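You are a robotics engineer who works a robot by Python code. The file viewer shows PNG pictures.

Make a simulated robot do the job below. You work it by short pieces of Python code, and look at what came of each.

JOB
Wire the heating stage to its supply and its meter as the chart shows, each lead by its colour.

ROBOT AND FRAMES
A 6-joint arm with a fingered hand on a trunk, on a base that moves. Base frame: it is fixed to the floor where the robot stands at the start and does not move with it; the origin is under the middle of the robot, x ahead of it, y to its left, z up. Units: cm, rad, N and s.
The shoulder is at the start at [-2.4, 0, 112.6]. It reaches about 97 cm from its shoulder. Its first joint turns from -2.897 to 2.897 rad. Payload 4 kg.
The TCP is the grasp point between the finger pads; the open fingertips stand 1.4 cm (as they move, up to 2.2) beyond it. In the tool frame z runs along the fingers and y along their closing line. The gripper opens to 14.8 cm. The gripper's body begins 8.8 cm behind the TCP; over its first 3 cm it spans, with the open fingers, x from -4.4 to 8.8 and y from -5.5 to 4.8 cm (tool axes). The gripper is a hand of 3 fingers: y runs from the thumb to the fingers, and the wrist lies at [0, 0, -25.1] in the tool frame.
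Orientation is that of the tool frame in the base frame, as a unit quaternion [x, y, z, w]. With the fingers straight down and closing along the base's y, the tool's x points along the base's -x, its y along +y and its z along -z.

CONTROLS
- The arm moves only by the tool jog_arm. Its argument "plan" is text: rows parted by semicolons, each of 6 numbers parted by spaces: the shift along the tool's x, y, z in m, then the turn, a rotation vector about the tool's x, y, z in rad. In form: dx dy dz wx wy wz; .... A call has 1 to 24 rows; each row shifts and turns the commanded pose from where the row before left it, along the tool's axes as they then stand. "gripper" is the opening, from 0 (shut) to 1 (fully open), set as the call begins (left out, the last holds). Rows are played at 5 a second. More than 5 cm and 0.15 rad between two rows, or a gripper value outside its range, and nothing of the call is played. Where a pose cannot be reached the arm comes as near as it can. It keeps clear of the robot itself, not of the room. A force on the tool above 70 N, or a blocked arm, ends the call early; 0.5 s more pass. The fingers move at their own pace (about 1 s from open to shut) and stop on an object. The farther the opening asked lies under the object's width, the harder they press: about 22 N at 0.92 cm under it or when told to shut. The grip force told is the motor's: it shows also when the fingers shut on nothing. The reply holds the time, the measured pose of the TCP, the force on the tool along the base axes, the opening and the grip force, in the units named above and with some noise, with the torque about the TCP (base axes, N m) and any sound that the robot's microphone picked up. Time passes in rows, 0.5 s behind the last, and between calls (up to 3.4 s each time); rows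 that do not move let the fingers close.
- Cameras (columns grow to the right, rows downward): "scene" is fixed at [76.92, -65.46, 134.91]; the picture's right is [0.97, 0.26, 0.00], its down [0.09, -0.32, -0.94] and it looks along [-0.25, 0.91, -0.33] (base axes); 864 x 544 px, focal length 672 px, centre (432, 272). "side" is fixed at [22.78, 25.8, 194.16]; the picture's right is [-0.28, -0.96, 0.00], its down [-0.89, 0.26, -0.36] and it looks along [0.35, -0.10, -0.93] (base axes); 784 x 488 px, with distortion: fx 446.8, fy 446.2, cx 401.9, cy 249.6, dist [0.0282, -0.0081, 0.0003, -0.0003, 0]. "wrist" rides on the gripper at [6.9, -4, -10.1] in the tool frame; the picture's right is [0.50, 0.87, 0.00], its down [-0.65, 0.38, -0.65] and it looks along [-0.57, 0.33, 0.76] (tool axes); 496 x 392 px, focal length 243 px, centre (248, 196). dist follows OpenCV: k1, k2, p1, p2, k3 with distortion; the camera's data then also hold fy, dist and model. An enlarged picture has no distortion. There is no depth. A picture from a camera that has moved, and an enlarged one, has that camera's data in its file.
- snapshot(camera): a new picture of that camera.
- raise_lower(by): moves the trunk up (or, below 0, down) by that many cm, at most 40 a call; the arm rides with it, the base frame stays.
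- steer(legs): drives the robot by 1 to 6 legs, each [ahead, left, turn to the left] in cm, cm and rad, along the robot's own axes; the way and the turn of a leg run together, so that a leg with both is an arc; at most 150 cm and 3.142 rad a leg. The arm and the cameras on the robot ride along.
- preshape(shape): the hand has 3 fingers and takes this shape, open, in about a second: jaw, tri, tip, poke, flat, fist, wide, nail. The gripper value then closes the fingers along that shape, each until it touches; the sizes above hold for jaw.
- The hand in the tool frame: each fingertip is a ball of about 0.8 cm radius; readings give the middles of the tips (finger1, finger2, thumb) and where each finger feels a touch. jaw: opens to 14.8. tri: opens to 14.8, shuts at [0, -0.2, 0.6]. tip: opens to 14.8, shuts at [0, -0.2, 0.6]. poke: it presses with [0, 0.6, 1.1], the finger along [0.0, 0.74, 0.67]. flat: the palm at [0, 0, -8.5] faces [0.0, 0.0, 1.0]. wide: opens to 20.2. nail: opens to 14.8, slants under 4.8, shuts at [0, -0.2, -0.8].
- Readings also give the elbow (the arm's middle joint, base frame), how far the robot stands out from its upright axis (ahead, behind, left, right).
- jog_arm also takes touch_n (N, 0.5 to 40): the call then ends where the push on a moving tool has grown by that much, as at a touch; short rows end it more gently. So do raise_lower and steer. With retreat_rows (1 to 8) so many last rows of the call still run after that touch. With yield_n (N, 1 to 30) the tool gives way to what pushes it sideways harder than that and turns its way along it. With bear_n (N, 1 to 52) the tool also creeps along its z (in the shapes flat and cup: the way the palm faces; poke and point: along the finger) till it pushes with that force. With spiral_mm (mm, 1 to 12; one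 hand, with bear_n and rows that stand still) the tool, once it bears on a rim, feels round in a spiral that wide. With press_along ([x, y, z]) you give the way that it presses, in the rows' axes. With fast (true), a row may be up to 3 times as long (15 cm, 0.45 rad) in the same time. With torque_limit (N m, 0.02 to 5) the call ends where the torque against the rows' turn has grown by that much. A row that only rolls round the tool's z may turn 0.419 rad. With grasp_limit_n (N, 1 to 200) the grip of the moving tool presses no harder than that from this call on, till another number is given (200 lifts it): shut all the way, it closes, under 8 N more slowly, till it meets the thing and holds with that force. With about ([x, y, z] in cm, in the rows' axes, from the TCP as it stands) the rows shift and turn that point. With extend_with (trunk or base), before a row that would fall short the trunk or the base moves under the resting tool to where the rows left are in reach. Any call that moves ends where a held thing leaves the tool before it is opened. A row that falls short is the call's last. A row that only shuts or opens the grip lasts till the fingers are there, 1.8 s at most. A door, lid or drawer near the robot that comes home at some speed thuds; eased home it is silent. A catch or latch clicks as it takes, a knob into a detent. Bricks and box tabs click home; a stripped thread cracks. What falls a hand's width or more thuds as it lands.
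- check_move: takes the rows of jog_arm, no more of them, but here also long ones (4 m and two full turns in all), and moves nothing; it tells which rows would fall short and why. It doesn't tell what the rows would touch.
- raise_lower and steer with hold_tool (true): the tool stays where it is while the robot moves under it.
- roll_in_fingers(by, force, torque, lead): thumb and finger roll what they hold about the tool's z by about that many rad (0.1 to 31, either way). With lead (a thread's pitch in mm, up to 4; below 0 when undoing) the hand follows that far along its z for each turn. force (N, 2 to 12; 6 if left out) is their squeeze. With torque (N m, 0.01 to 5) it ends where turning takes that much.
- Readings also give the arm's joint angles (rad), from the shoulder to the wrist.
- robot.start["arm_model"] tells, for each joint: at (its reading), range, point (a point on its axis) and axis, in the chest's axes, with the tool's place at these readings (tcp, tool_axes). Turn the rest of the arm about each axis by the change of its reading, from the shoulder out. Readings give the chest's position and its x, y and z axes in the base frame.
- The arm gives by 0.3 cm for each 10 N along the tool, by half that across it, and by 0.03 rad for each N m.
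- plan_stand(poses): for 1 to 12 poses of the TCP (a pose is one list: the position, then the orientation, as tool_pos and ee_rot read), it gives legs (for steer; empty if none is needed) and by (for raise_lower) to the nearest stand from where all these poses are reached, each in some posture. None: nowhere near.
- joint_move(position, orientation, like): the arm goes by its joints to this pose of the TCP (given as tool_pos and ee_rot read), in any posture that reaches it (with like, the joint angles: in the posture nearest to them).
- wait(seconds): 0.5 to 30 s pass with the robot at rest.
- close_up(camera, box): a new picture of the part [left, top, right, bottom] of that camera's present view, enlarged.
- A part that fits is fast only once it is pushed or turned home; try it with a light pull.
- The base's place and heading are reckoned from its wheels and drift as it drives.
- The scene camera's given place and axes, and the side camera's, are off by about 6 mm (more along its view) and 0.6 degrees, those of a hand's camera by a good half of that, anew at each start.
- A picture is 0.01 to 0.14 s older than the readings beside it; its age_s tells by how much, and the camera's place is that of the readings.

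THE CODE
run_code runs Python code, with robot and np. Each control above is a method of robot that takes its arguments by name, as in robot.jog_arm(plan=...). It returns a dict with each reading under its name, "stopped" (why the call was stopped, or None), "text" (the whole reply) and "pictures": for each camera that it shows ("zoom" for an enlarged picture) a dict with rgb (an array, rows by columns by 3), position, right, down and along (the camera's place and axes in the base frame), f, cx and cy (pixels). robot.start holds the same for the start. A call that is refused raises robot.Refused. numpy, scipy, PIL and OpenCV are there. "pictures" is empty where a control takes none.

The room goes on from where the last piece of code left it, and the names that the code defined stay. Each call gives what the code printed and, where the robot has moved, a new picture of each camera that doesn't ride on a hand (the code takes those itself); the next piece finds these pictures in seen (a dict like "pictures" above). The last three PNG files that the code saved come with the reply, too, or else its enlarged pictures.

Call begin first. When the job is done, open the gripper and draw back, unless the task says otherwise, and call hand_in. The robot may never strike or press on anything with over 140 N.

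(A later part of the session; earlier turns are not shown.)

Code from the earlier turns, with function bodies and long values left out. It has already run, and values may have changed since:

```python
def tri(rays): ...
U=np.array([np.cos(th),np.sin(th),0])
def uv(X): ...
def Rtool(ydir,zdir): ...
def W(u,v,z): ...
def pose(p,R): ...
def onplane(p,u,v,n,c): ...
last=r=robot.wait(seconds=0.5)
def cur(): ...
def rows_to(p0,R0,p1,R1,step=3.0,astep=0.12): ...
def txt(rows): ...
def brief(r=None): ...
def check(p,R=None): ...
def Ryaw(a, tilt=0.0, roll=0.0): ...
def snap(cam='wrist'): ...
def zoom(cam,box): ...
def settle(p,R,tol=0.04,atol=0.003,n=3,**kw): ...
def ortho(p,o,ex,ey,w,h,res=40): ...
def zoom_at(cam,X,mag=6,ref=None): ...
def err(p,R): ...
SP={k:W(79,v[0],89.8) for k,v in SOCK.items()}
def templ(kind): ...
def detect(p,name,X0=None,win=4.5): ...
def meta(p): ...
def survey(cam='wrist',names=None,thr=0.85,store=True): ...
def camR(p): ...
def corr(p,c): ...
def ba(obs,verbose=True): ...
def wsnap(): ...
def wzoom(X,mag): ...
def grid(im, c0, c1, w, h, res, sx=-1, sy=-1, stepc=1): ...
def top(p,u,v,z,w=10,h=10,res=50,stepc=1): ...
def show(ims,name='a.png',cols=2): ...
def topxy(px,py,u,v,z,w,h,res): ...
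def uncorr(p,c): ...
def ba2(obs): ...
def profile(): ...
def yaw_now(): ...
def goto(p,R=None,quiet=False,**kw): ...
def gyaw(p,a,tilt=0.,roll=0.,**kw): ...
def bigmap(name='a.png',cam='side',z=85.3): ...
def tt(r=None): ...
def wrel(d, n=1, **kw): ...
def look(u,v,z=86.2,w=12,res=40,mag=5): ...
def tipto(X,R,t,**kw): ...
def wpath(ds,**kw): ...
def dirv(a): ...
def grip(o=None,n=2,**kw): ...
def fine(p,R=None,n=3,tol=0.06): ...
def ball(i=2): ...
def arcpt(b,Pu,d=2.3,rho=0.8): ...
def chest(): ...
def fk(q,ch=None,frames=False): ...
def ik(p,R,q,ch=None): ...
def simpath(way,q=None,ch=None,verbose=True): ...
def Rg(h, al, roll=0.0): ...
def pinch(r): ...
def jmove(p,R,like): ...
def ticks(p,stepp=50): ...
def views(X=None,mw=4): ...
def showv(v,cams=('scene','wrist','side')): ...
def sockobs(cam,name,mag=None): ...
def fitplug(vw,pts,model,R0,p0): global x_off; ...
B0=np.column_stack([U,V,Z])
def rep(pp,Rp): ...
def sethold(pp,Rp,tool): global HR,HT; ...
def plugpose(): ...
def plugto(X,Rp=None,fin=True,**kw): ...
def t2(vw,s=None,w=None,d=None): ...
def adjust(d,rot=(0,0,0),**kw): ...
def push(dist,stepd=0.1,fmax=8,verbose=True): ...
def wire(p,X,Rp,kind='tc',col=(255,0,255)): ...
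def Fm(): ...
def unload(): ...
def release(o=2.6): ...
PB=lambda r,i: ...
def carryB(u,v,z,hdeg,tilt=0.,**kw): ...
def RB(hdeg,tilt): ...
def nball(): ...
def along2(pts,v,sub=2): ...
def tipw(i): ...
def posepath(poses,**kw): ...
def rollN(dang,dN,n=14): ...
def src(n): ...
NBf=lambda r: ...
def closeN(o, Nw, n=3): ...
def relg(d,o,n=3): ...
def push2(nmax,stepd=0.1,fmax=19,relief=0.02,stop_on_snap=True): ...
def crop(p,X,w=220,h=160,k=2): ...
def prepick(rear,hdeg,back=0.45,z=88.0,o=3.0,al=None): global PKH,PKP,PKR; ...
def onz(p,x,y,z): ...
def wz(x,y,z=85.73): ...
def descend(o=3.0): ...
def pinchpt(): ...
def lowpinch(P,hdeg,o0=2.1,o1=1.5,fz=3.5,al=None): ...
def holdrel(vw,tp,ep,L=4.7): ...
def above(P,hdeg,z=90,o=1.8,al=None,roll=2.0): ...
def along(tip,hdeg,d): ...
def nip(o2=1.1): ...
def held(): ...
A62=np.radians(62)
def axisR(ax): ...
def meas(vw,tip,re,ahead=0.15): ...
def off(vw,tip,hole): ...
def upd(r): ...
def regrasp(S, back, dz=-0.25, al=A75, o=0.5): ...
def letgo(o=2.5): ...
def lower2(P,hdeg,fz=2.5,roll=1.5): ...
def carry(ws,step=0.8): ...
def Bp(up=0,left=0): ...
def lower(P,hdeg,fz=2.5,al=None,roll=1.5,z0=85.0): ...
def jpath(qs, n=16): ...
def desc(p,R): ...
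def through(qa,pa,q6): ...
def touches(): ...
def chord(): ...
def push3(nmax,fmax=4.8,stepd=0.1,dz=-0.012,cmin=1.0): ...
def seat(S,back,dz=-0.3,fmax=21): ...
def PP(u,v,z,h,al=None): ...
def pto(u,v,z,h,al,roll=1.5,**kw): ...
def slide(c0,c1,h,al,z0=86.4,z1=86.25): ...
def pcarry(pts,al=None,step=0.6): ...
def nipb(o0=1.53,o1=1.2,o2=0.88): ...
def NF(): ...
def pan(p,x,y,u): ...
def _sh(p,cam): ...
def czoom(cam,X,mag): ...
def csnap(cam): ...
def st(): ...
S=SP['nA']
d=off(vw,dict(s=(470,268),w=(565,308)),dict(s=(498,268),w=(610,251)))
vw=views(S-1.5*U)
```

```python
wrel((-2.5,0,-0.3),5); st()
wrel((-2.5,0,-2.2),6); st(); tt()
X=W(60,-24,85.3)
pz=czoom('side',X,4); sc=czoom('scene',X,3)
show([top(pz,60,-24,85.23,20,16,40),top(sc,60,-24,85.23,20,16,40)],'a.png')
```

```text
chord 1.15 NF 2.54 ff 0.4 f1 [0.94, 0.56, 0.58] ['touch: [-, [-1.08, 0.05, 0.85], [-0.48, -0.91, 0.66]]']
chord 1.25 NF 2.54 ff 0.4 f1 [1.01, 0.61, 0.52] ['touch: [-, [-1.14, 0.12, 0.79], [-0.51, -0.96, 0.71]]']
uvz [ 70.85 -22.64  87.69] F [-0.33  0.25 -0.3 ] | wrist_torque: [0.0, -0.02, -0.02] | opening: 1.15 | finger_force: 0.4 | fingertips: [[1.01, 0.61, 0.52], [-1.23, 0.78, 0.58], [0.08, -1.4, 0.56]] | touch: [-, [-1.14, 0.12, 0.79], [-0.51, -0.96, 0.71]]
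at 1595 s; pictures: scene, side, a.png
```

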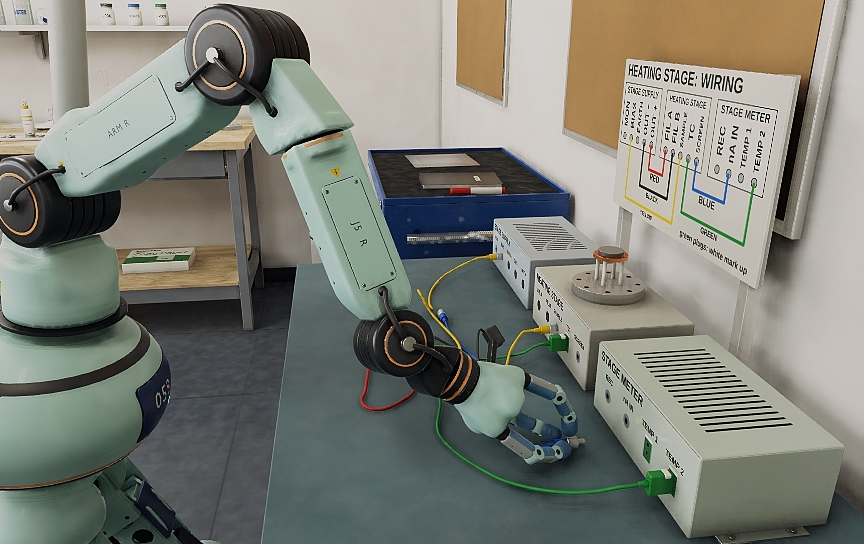

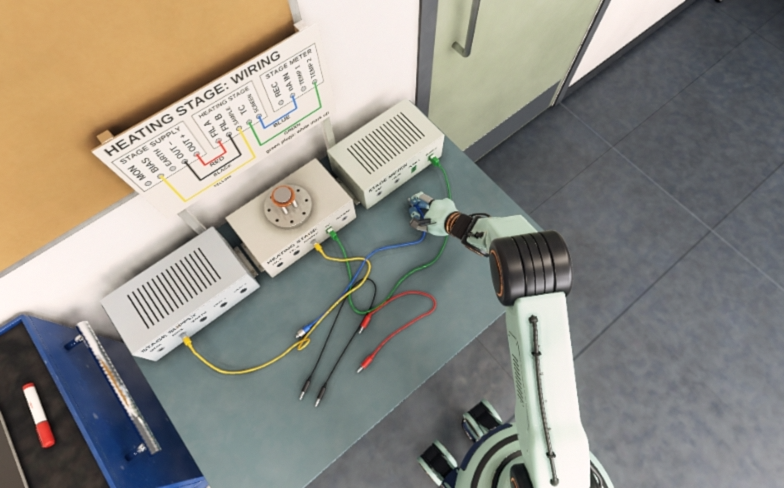

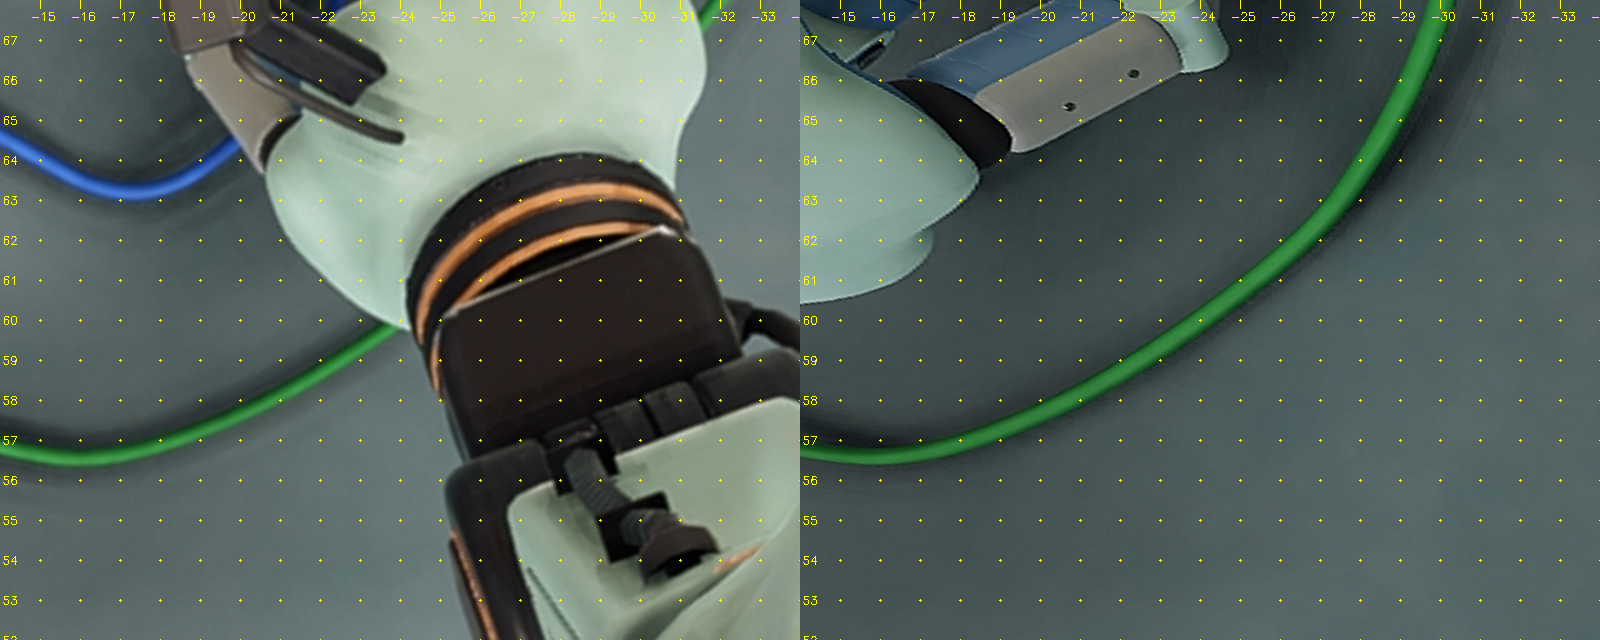

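```python
q,ok=simpath([PP(68,-25,87.3,-20),PP(64,-26,87.5,-42),PP(60.4,-24.4,87.4,-54),PP(60.4,-24.4,85.8,-54)])
ok=ok and pcarry([(68,-25,87.3,-18),(64,-26,87.5,-40),(60.4,-24.4,87.4,-52)],step=0.7); st()
vw=views(W(60.4,-24.4,86),3); showv(vw)
```

```text
[ 68.01 -25.    88.33] q [ 0.46  0.78  1.93 -0.21 -0.65  1.19] maxstep 0.18 min|q6| 0.65 
[ 64.01 -26.01  88.53] q [ 0.34  0.74  2.01  0.46 -0.69  0.94] maxstep 0.17 min|q6| 0.65 
[ 60.41 -24.41  88.43] q [ 0.25  0.73  2.07  0.81 -0.77  0.87] maxstep 0.18 min|q6| 0.73 
[ 60.41 -24.41  86.83] q [ 0.25  0.77  2.05  0.79 -0.79  0.9 ] maxstep 0.02 min|q6| 0.78 
uvz [ 68.05 -25.03  88.08] F [ 0.12 -0.49 -0.2 ] | wrist_torque: [0.01, -0.01, 0.0] | opening: 1.15 | finger_force: 0.5 | fingertips: [[1.01, 0.61, 0.52], [-1.23, 0.78, 0.58], [0.08, -1.4, 0.56]] | touch: [-, [-1.11, 0.07, 0.83], [-0.46, -0.94, 0.66]]
uvz [ 63.82 -25.91  88.24] F [-0.38 -0.38  0.  ] | wrist_torque: [0.04, 0.01, 0.01] | opening: 1.15 | finger_force: 0.5 | fingertips: [[1.01, 0.61, 0.52], [-1.23, 0.78, 0.58], [0.08, -1.4, 0.56]] | touch: [-, [-1.01, 0.09, 0.74], [-0.47, -0.89, 0.64]]
uvz [ 60.43 -24.41  88.3 ] F [0.01 0.54 0.1 ] | wrist_torque: [-0.03, 0.03, 0.03] | opening: 1.16 | finger_force: 0.3 | fingertips: [[1.01, 0.61, 0.52], [-1.23, 0.78, 0.58], [0.08, -1.4, 0.56]] | touch: [-, [-1.08, 0.08, 0.77], [-0.54, -0.91, 0.75]]
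chord 1.13 NF 2.54 ff 0.3 f1 [1.01, 0.61, 0.52] ['touch: [-, [-1.08, 0.08, 0.77], [-0.54, -0.91, 0.75]]']
at 1600 s; pictures: scene, side, a.png, b.png, c.png
```

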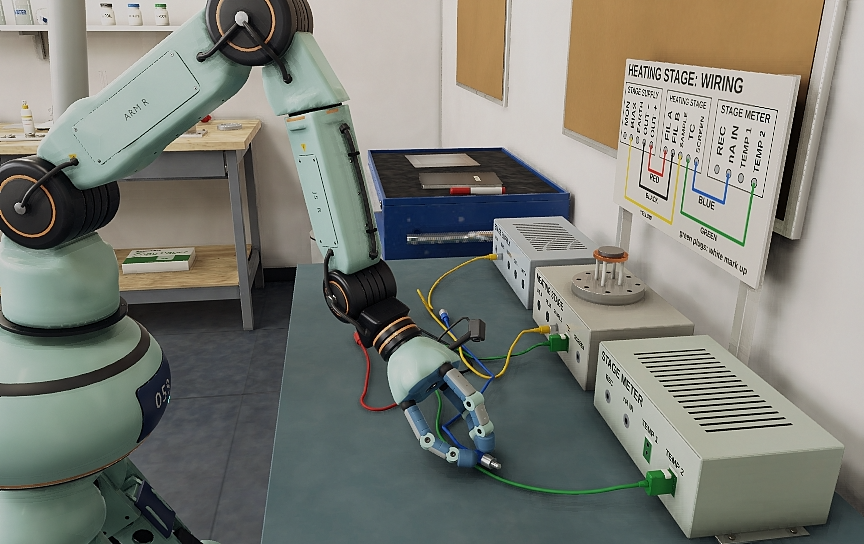

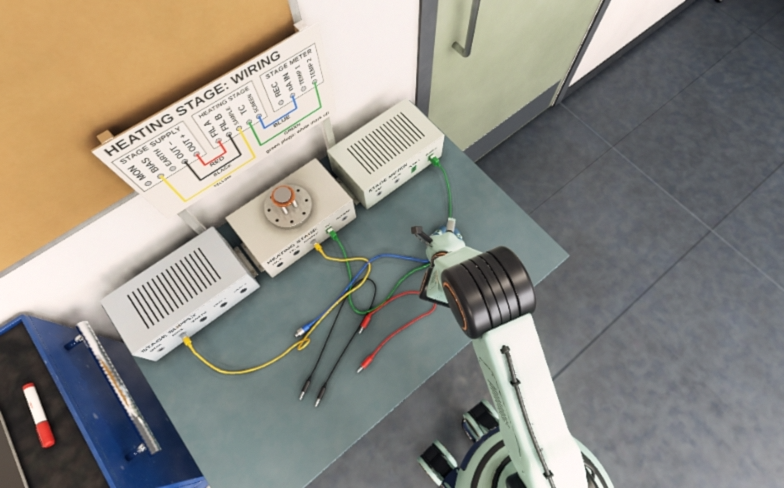

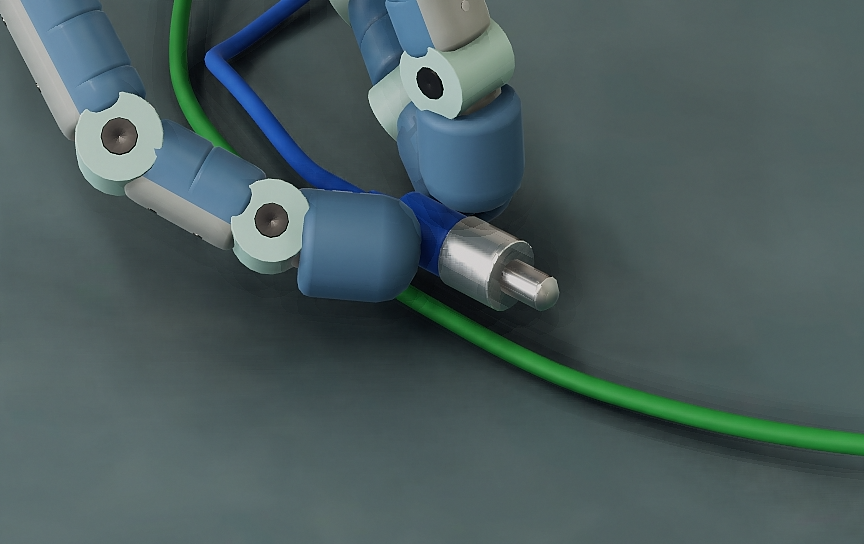

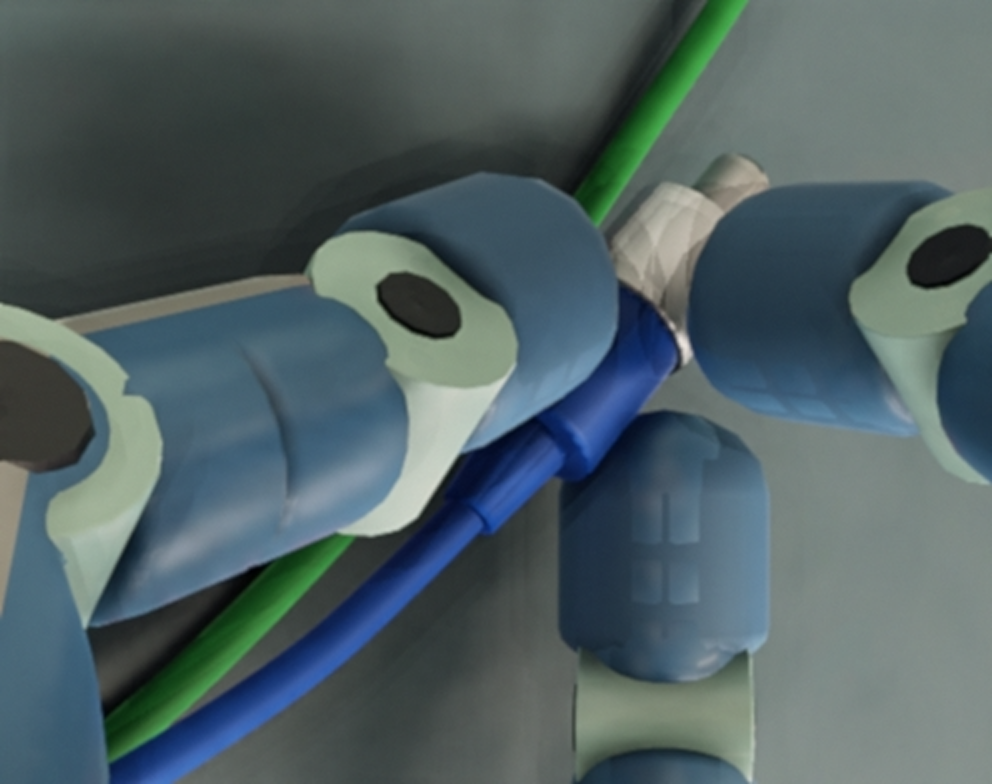

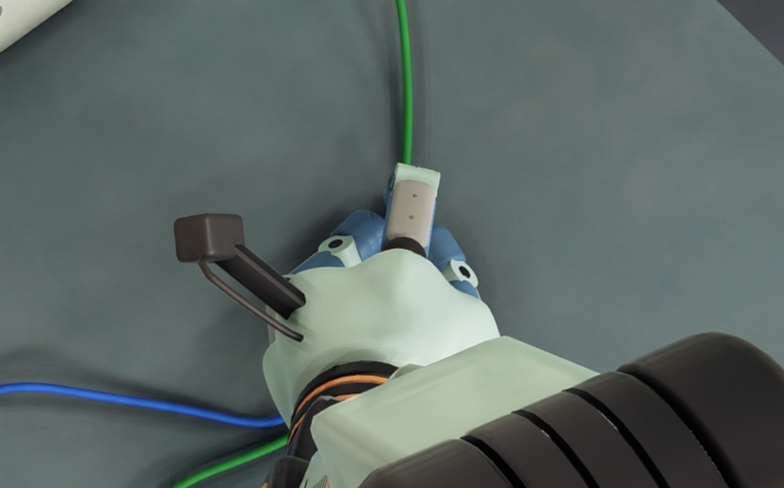

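```python
G=[wz(*k,85.23) for k in ((130,745),(310,565),(590,210),(650,115))]; print(G)
print('scene',[onz(vw['scene'],*k,85.23) for k in ((220,148),(412,297),(520,357))])
tp=uv(t2(vw,s=(549,294),w=(745,177))[0]); pc=(tipw(1)+tipw(2))/2; print('tip',tp,'pinch',pc,'heading',np.degrees(np.arctan2(*(tp-pc)[[1,0]])))
g0,g1=G[1][:2],G[2][:2]; e=(g1-g0)/np.linalg.norm(g1-g0); nrm=np.array([-e[1],e[0]])
print('cord heading',np.degrees(np.arctan2(e[1],e[0])),'lateral pinch',(pc[:2]-g0)@nrm,'tip',(tp[:2]-g0)@nrm)
```

```text
[array([ 57.84, -20.56,  85.23]), array([ 59.  , -22.55,  85.23]), array([ 62.09, -26.58,  85.23]), array([ 63.1 , -27.65,  85.23])]
scene [array([ 57.05, -18.42,  85.23]), array([ 60.09, -24.16,  85.23]), array([ 61.82, -26.38,  85.23])]
tip [ 62.23 -27.02  87.14] pinch [ 60.49 -24.48  87.44] heading -55.67422050318535
cord heading -52.51921355955103 lateral pinch 0.008923592083163302 tip -0.1606452563932369
at 1600 s; pictures: none, as the robot has not moved
```

```python
wrel((-0.07,-0.05,-0.78),5,touch_n=2.5); st(); print((tipw(1)+tipw(2))/2)
relg((0,0,-0.25),1.75,2); st()
for i in range(8):
    wrel((0,0,-0.12),2); F=Fm(); z=(tipw(1)[2]+tipw(2)[2])/2; print(F,z)
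    if F[2]>2.2 or z<85.7: break
st()
vw=views(W(60.4,-24.4,86),3); showv(vw)
```

```text
chord 1.13 NF 2.54 ff 0.1 f1 [1.01, 0.61, 0.52] ['touch: [-, [-1.13, 0.08, 0.81], [-0.59, -0.91, 0.74]]']
[ 60.58 -24.57  86.85]
uvz [ 60.41 -24.33  87.42] F [0.53 0.21 0.1 ] | wrist_torque: [-0.02, -0.01, 0.03] | opening: 1.64 | finger_force: 0.0 | fingertips: [[1.29, 0.72, 0.49], [-1.49, 0.78, 0.64], [-0.01, -1.67, 0.6]]
    [array([ 61.18, -25.32,  88.34]), array([ 59.32, -25.19,  86.28]), array([ 61.57, -23.42,  86.42])]
chord 0.00 NF 2.86 ff 0.0 f1 [1.29, 0.72, 0.49] []
[0.17 0.14 0.05] 86.30874455486318
[ 0.59 -0.18 -0.07] 86.20874455486319
[ 0.03  0.19 -0.09] 86.20874455486319
[ 0.18 -0.33  0.06] 85.99874455486318
[-0.16 -0.02  0.34] 86.02874455486318
[ 0.29 -0.57  2.73] 85.69659083678015
chord 3.09 NF 2.84 ff 0.0 f1 [1.4, 0.87, 0.57] ['touch: [-, [-2.07, 0.78, 0.96], [-0.49, -1.81, 1.53]]']
at 1612 s; pictures: scene, side, a.png, b.png, c.png
```

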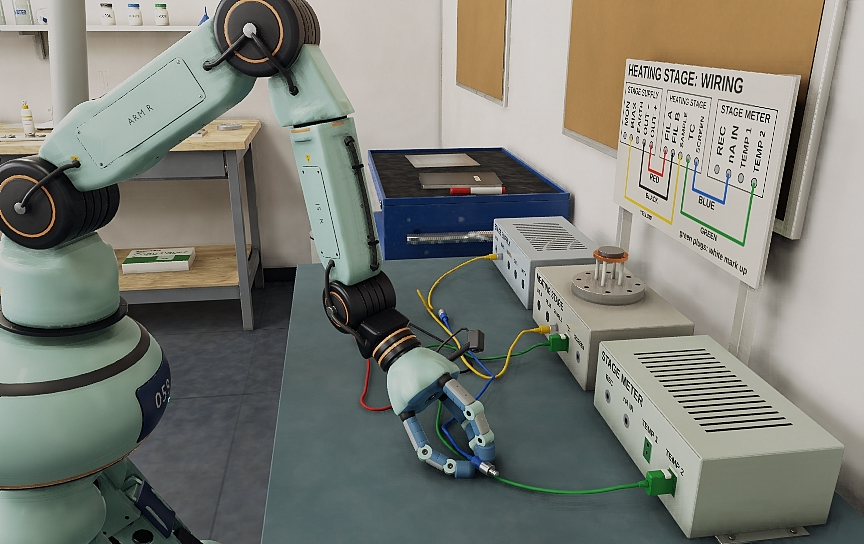

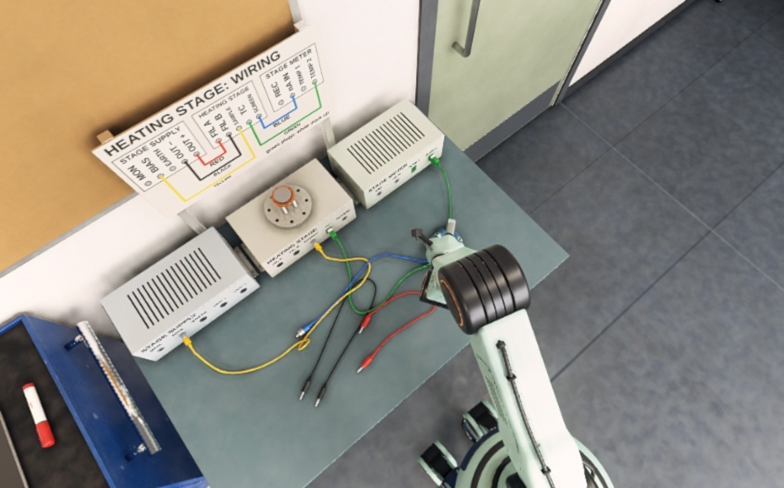

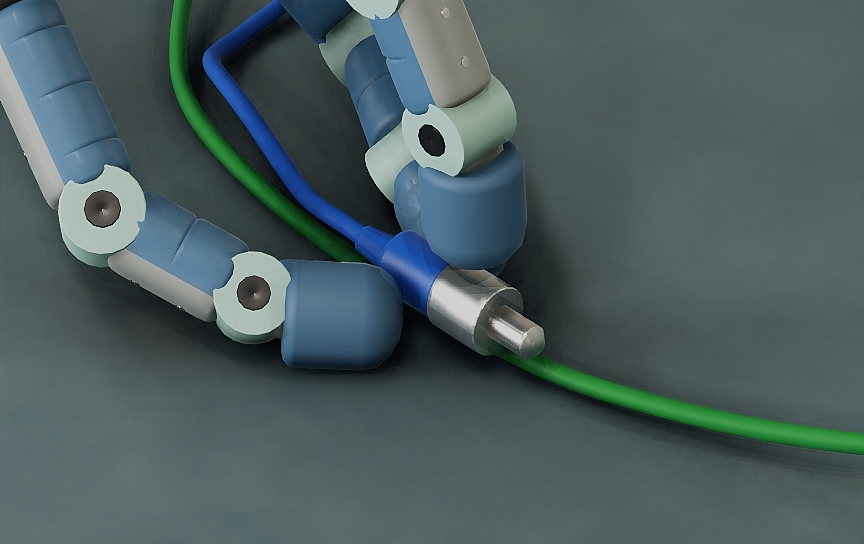

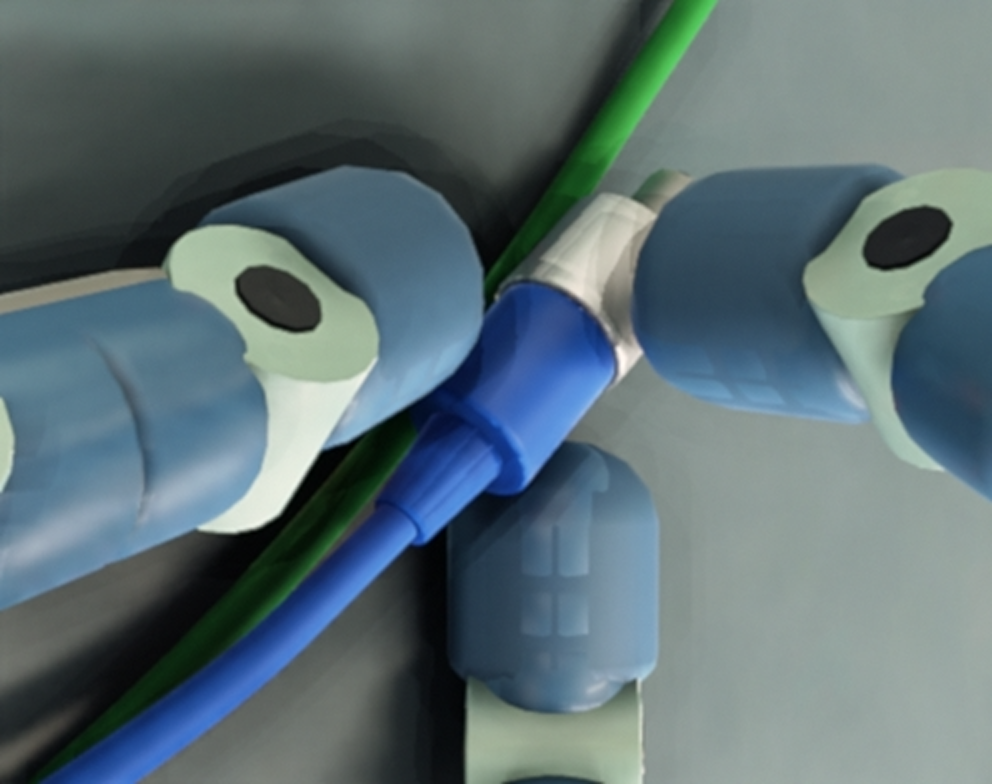

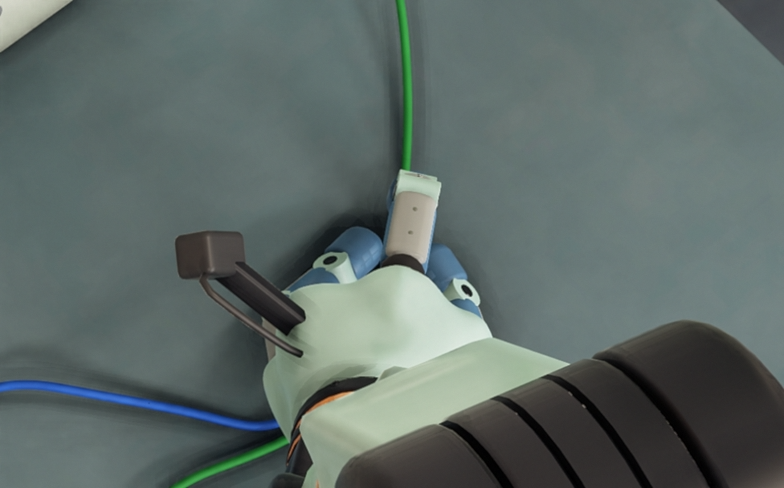

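```python
tp=onz(vw['scene'],535,341,86.18); pc=(tipw(1)+tipw(2))/2; re_=uv(t2(vw,s=(365,240),w=(398,522))[0]); print(tp,pc,re_,np.linalg.norm(tp[:2]-pc[:2]),np.linalg.norm(re_[:2]-pc[:2]))
wrel((0.17,-0.22,0.04),2)
relg((0,0,-0.03),1.4,2); st()
wrel((0,0,0.4),3); st()
grip(1.05,3); st()
wrel((0,0,0.8),3); st()
grip(0.7,3); st()
vw=views(None,3); showv(vw)
```

```text
[ 61.92 -27.17  86.18] [ 60.29 -24.33  85.7 ] [ 59.37 -23.14  85.95] 3.2753099446673226 1.4974128127894344
uvz [ 60.43 -24.7   86.87] F [0.92 0.37 1.6 ] | wrist_torque: [0.02, -0.01, -0.04] | opening: 1.63 | finger_force: 2.8 | fingertips: [[1.01, 0.63, 0.34], [-1.17, 0.81, 0.46], [-0.07, -1.37, 0.49]] | touch: [-, [-1.15, 0.38, 0.59], [-0.3, -1.03, 0.64]]
    [array([ 60.97, -25.5 ,  87.64]), array([ 59.44, -25.5 ,  86.07]), array([ 61.34, -23.96,  86.01])]
chord 1.65 NF 2.44 ff 2.8 f1 [1.01, 0.63, 0.34] ['touch: [-, [-1.15, 0.38, 0.59], [-0.3, -1.03, 0.64]]']
chord 1.42 NF 2.56 ff 2.7 f1 [1.01, 0.63, 0.34] ['touch: [-, [-1.06, 0.23, 0.54], [-0.28, -0.95, 0.46]]']
chord 1.27 NF 2.50 ff 7.9 f1 [0.58, 0.42, 0.31] ['touch: [[0.28, 0.32, 0.99], [-0.91, 0.25, 0.5], [-0.27, -0.85, 0.46]]']
chord 1.28 NF 2.50 ff 7.8 f1 [0.7, 0.41, 0.24] ['touch: [[0.31, 0.27, 0.84], [-0.87, 0.23, 0.55], [-0.29, -0.9, 0.41]]']
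chord 1.23 NF 2.16 ff 11.6 f1 [0.49, 0.37, 0.22] ['touch: [[0.23, 0.23, 0.87], [-0.89, 0.25, 0.54], [-0.34, -0.85, 0.52]]']
at 1618 s; pictures: scene, side, a.png, b.png, c.png
```

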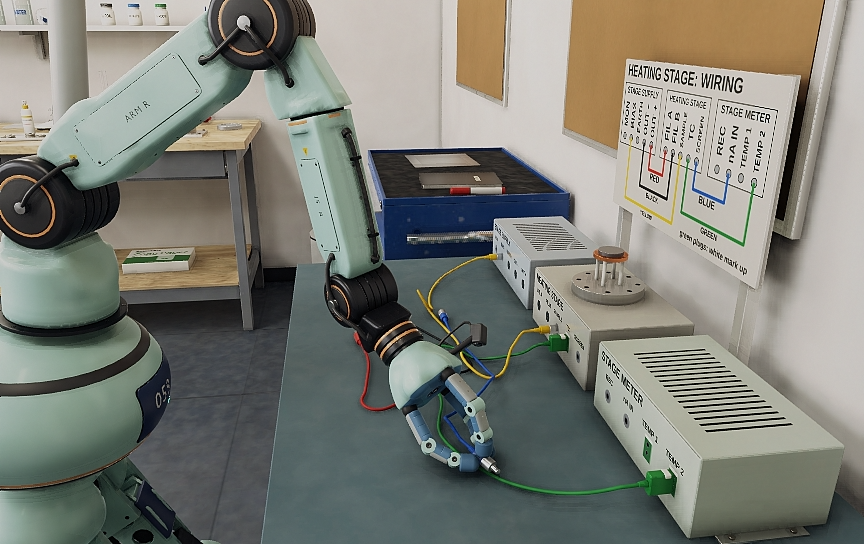

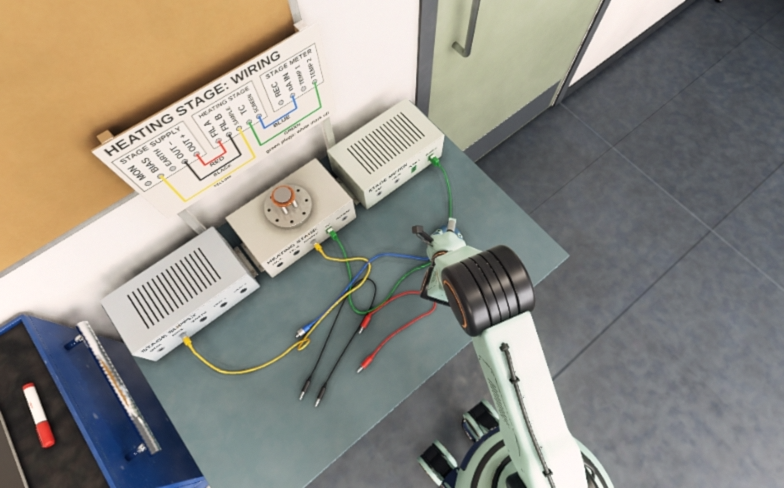

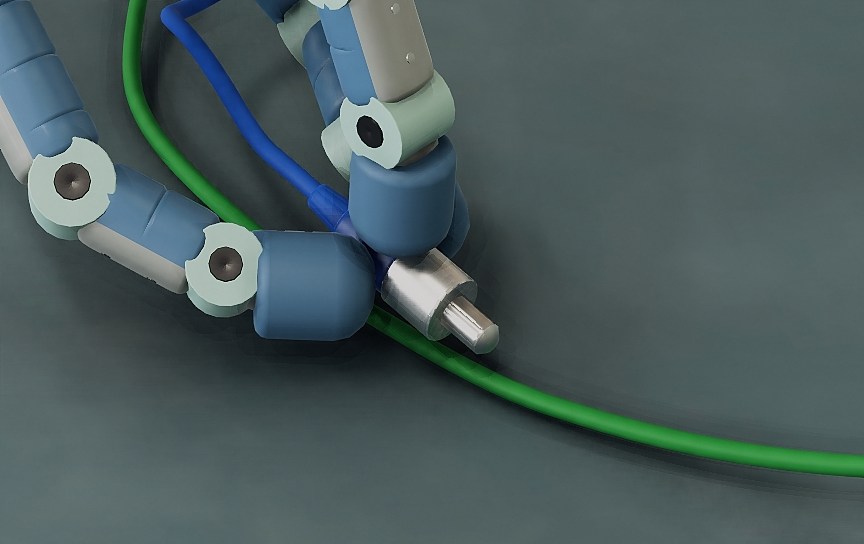

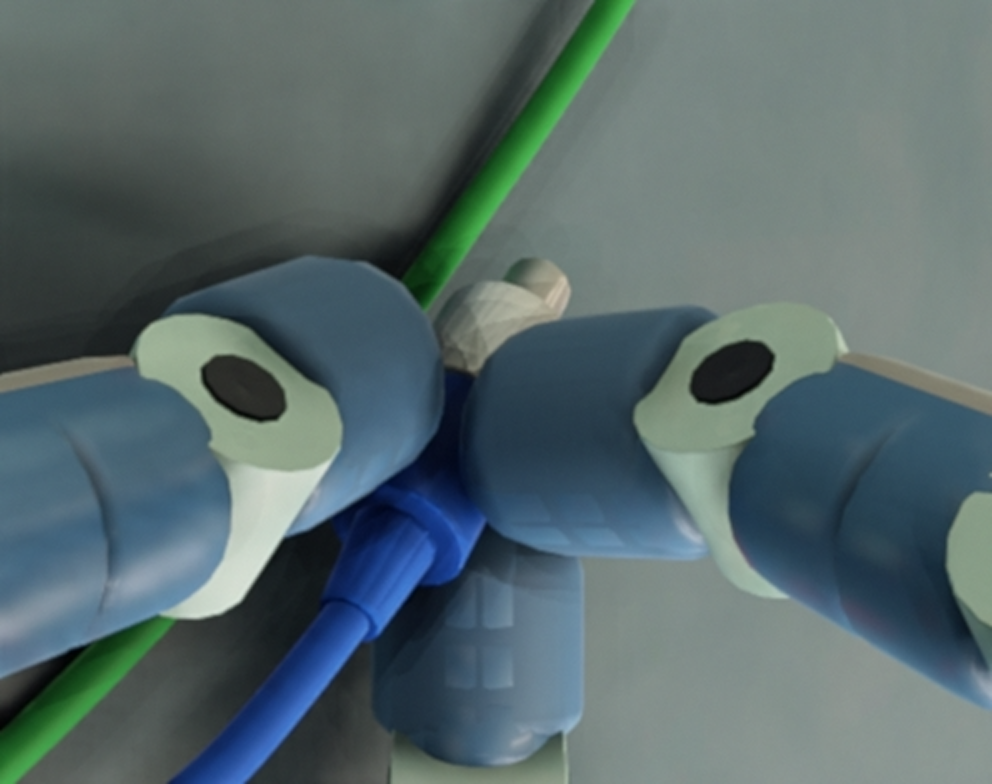

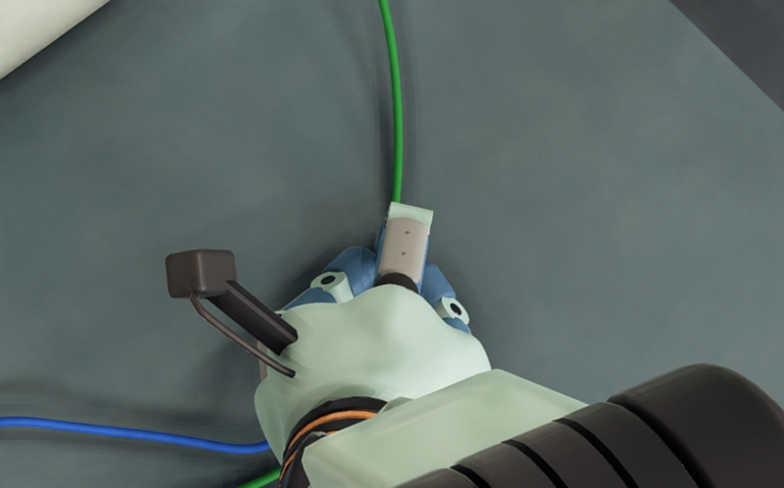

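```python
meas(vw,dict(s=(487,339),w=(543,282)),dict(s=(317,194),w=(350,622)))
X,Rp=plugpose(); ax=Rp@(B0.T@U); print('axis',uv(ax*100)/100,'pitch',np.degrees(np.arcsin(ax[2])))
Rt=Bp(-1)@HR.T; print(desc(S-3*U-Rt@HT,Rt))
wrel((0,0,1.5),3); st()
mid=Rg(np.radians(-25),A62)
q,ok=simpath([(W(66,-25,90.3),mid),(S-3.5*U-Rt@HT,Rt),(S+1*U-Rt@HT,Rt)])
```

```text
tip [ 62.12 -27.09  86.44] [0.07, 0.07] re [ 59.46 -23.3   87.43] [0.07, 0.07] L 4.74
tip [ 62.2  -27.21  86.41] rot(u,v,z) deg [  0.    14.19 -54.04]
axis [ 0.56 -0.8  -0.21] pitch -12.134936197967422
(array([ 73.1, -22.7,  89.7]), 6, 66)
chord 1.28 NF 2.16 ff 11.0 f1 [0.49, 0.37, 0.22] ['touch: [[0.16, 0.23, 0.74], [-0.87, 0.17, 0.53], [-0.2, -0.92, 0.52]]']
[ 66.  -25.   90.3] q [ 0.44  0.76  2.04 -0.04 -0.85  1.12] maxstep 0.13 min|q6| 0.77 
[ 72.6 -22.7  89.7] q [ 0.57  0.91  1.73 -0.87 -0.92  1.56] maxstep 0.14 min|q6| 0.85 
[ 77.1 -22.7  89.7] q [ 0.53  0.96  1.57 -0.88 -0.83  1.65] maxstep 0.08 min|q6| 0.83
at 1619 s; pictures: scene, side
```

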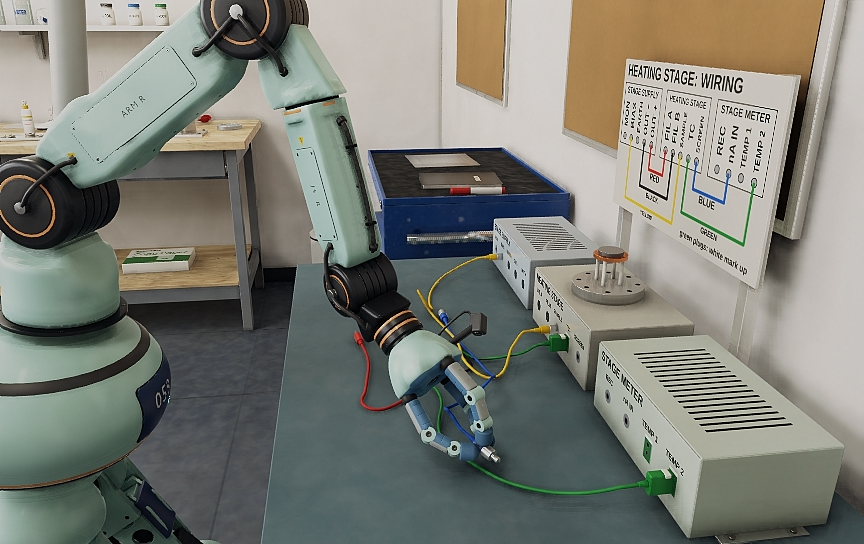

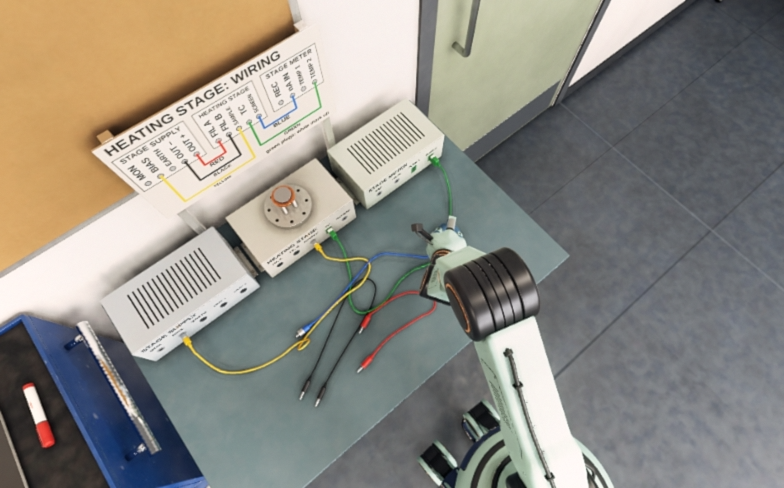

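```python
Rt=Rg(np.radians(1),np.radians(66.5))
ok=carry([(W(66,-25,90.3),mid),(S-2.5*U-Rt@HT,Rt)],step=0.8); st()
vw=views(S-3*U); showv(vw)
```

```text
uvz [ 66.01 -24.86  90.47] F [0.   0.76 0.1 ] | wrist_torque: [0.0, 0.01, 0.02] | opening: 1.47 | finger_force: 12.0 | fingertips: [[0.55, 0.51, 0.22], [-1.13, 0.55, 0.48], [0.01, -1.28, 0.5]] | touch: [[0.18, 0.17, 0.7], [-0.91, 0.14, 0.55], [-0.32, -0.88, 0.48]]
uvz [ 73.68 -22.69  89.45] F [-0.04  0.67  0.4 ] | wrist_torque: [0.03, 0.05, 0.01] | opening: 1.44 | finger_force: 13.3 | fingertips: [[0.55, 0.51, 0.22], [-1.13, 0.55, 0.48], [0.01, -1.28, 0.5]] | touch: [[0.17, 0.1, 0.69], [-0.86, 0.22, 0.49], [-0.3, -0.95, 0.57]]
chord 1.30 NF 2.16 ff 13.3 f1 [0.55, 0.51, 0.22] ['touch: [[0.17, 0.1, 0.69], [-0.86, 0.22, 0.49], [-0.3, -0.95, 0.57]]']
at 1624 s; pictures: scene, side, a.png, b.png, c.png
```

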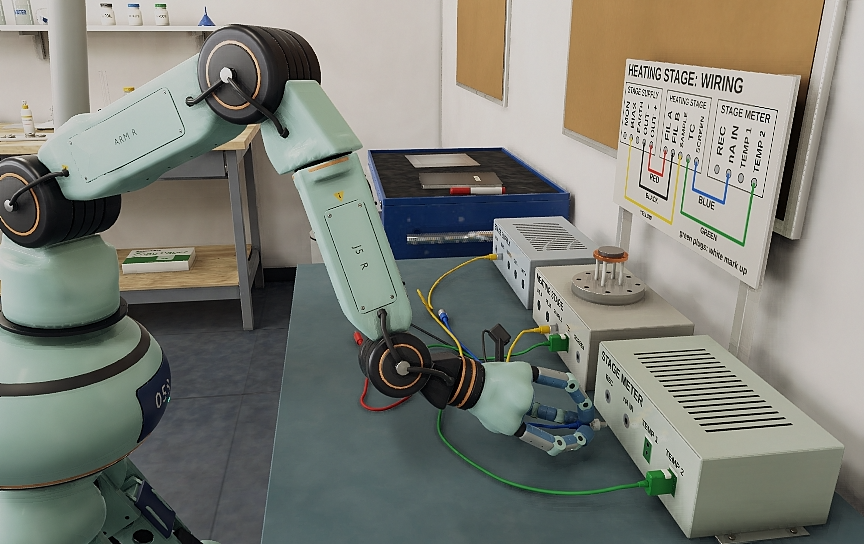

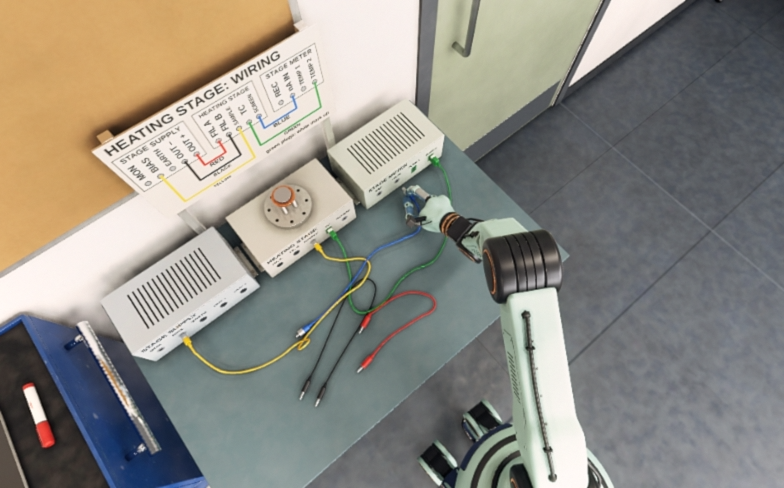

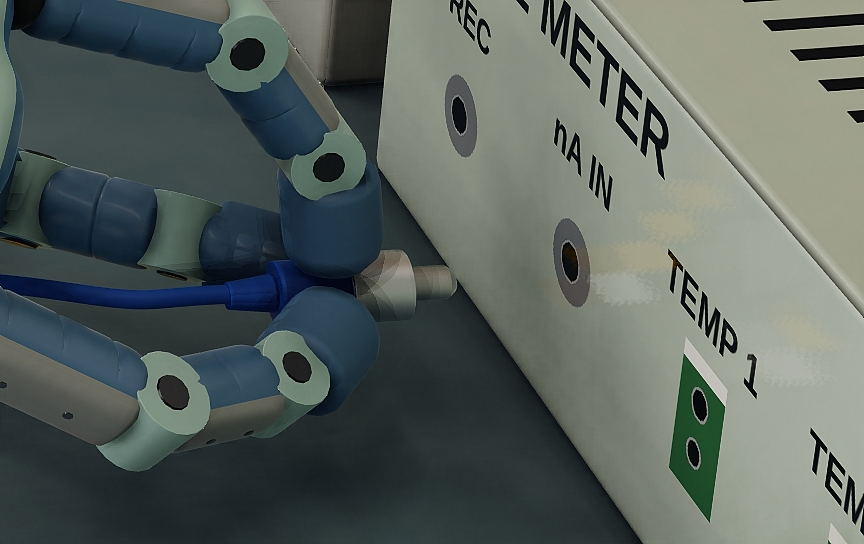

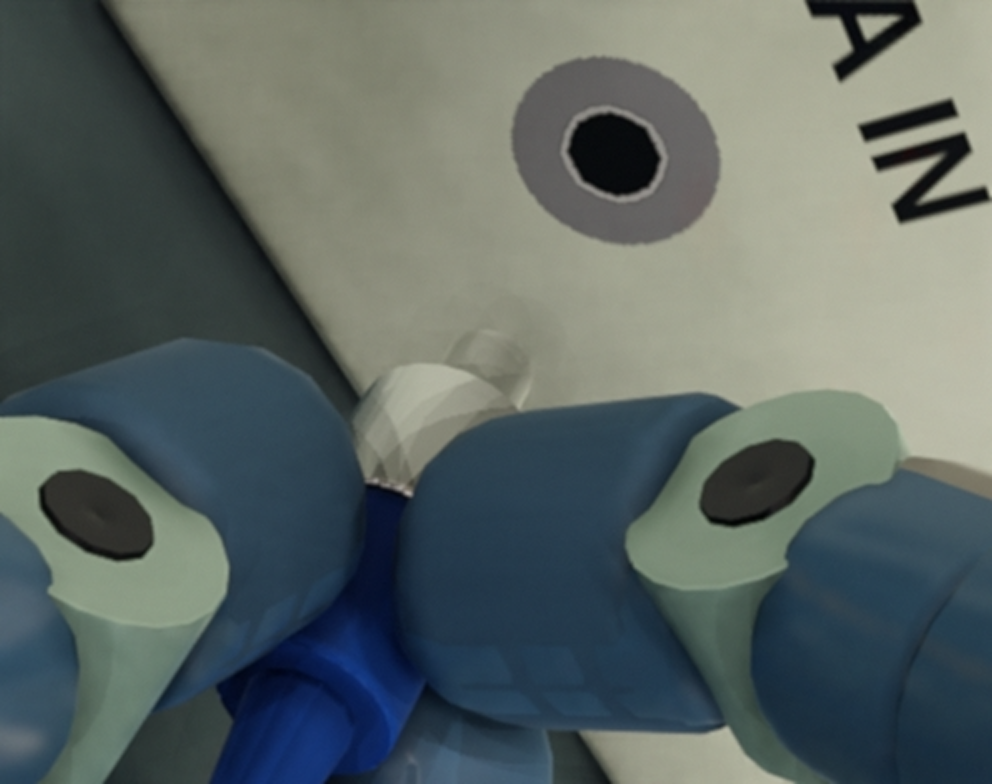

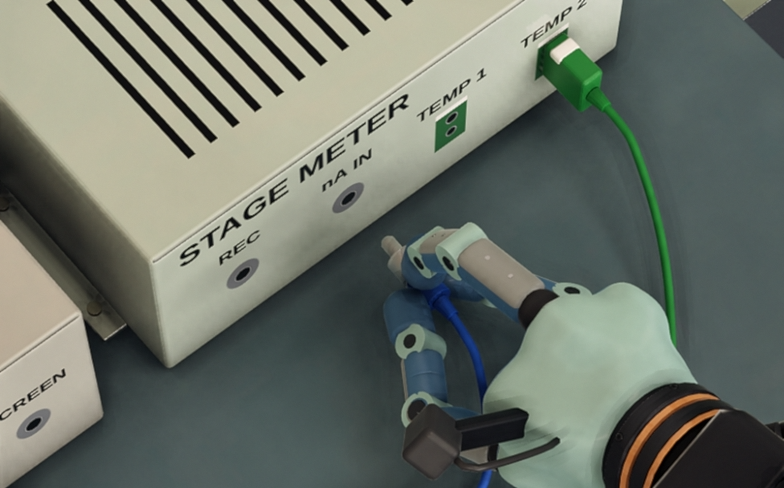

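```python
print(uv(t2(vw,s=(455,281),d=(387,240))[0]),uv(t2(vw,s=(226,295),d=(451,314))[0]))
meas(vw,dict(s=(455,281),d=(387,240)),dict(s=(226,295),d=(451,314)))
H=t2(vw,s=(570,262),d=(348,198))[0]; print('hole',uv(H),uv(S))
plugto(H-1.5*U,Bp(0),fin=False,step=0.3,astep=0.03,quiet=True,touch_n=4)
plugto(H-0.35*U,Bp(0),step=0.2,astep=0.03,quiet=True,touch_n=3); tt(); st(); print(desc(*cur()))
vw=views(S-1.5*U); showv(vw)
```

```text
[ 76.81 -22.65  88.61] [ 72.04 -22.42  88.65]
tip [ 76.81 -22.65  88.61] [0.05, 0.05] re [ 72.04 -22.42  88.65] [0.05, 0.05] L 4.77
tip [ 76.96 -22.65  88.61] rot(u,v,z) deg [ 0.    0.38 -2.66]
hole [ 79.4  -22.57  88.81] [ 79.39 -22.6   88.83]
uvz [ 75.67 -22.74  89.57] F [-0.67 -0.04  0.1 ] | wrist_torque: [-0.01, 0.0, -0.01] | opening: 1.39 | finger_force: 11.1 | fingertips: [[0.55, 0.51, 0.22], [-1.13, 0.55, 0.48], [0.01, -1.28, 0.5]] | touch: [[0.09, 0.07, 0.69], [-0.94, 0.23, 0.51], [-0.29, -0.89, 0.5]]
chord 1.29 NF 2.16 ff 11.1 f1 [0.55, 0.51, 0.22] ['touch: [[0.09, 0.07, 0.69], [-0.94, 0.23, 0.51], [-0.29, -0.89, 0.5]]']
(array([ 75.67, -22.74,  89.57]), 4, 67)
at 1630 s; pictures: scene, side, a.png, b.png, c.png
```

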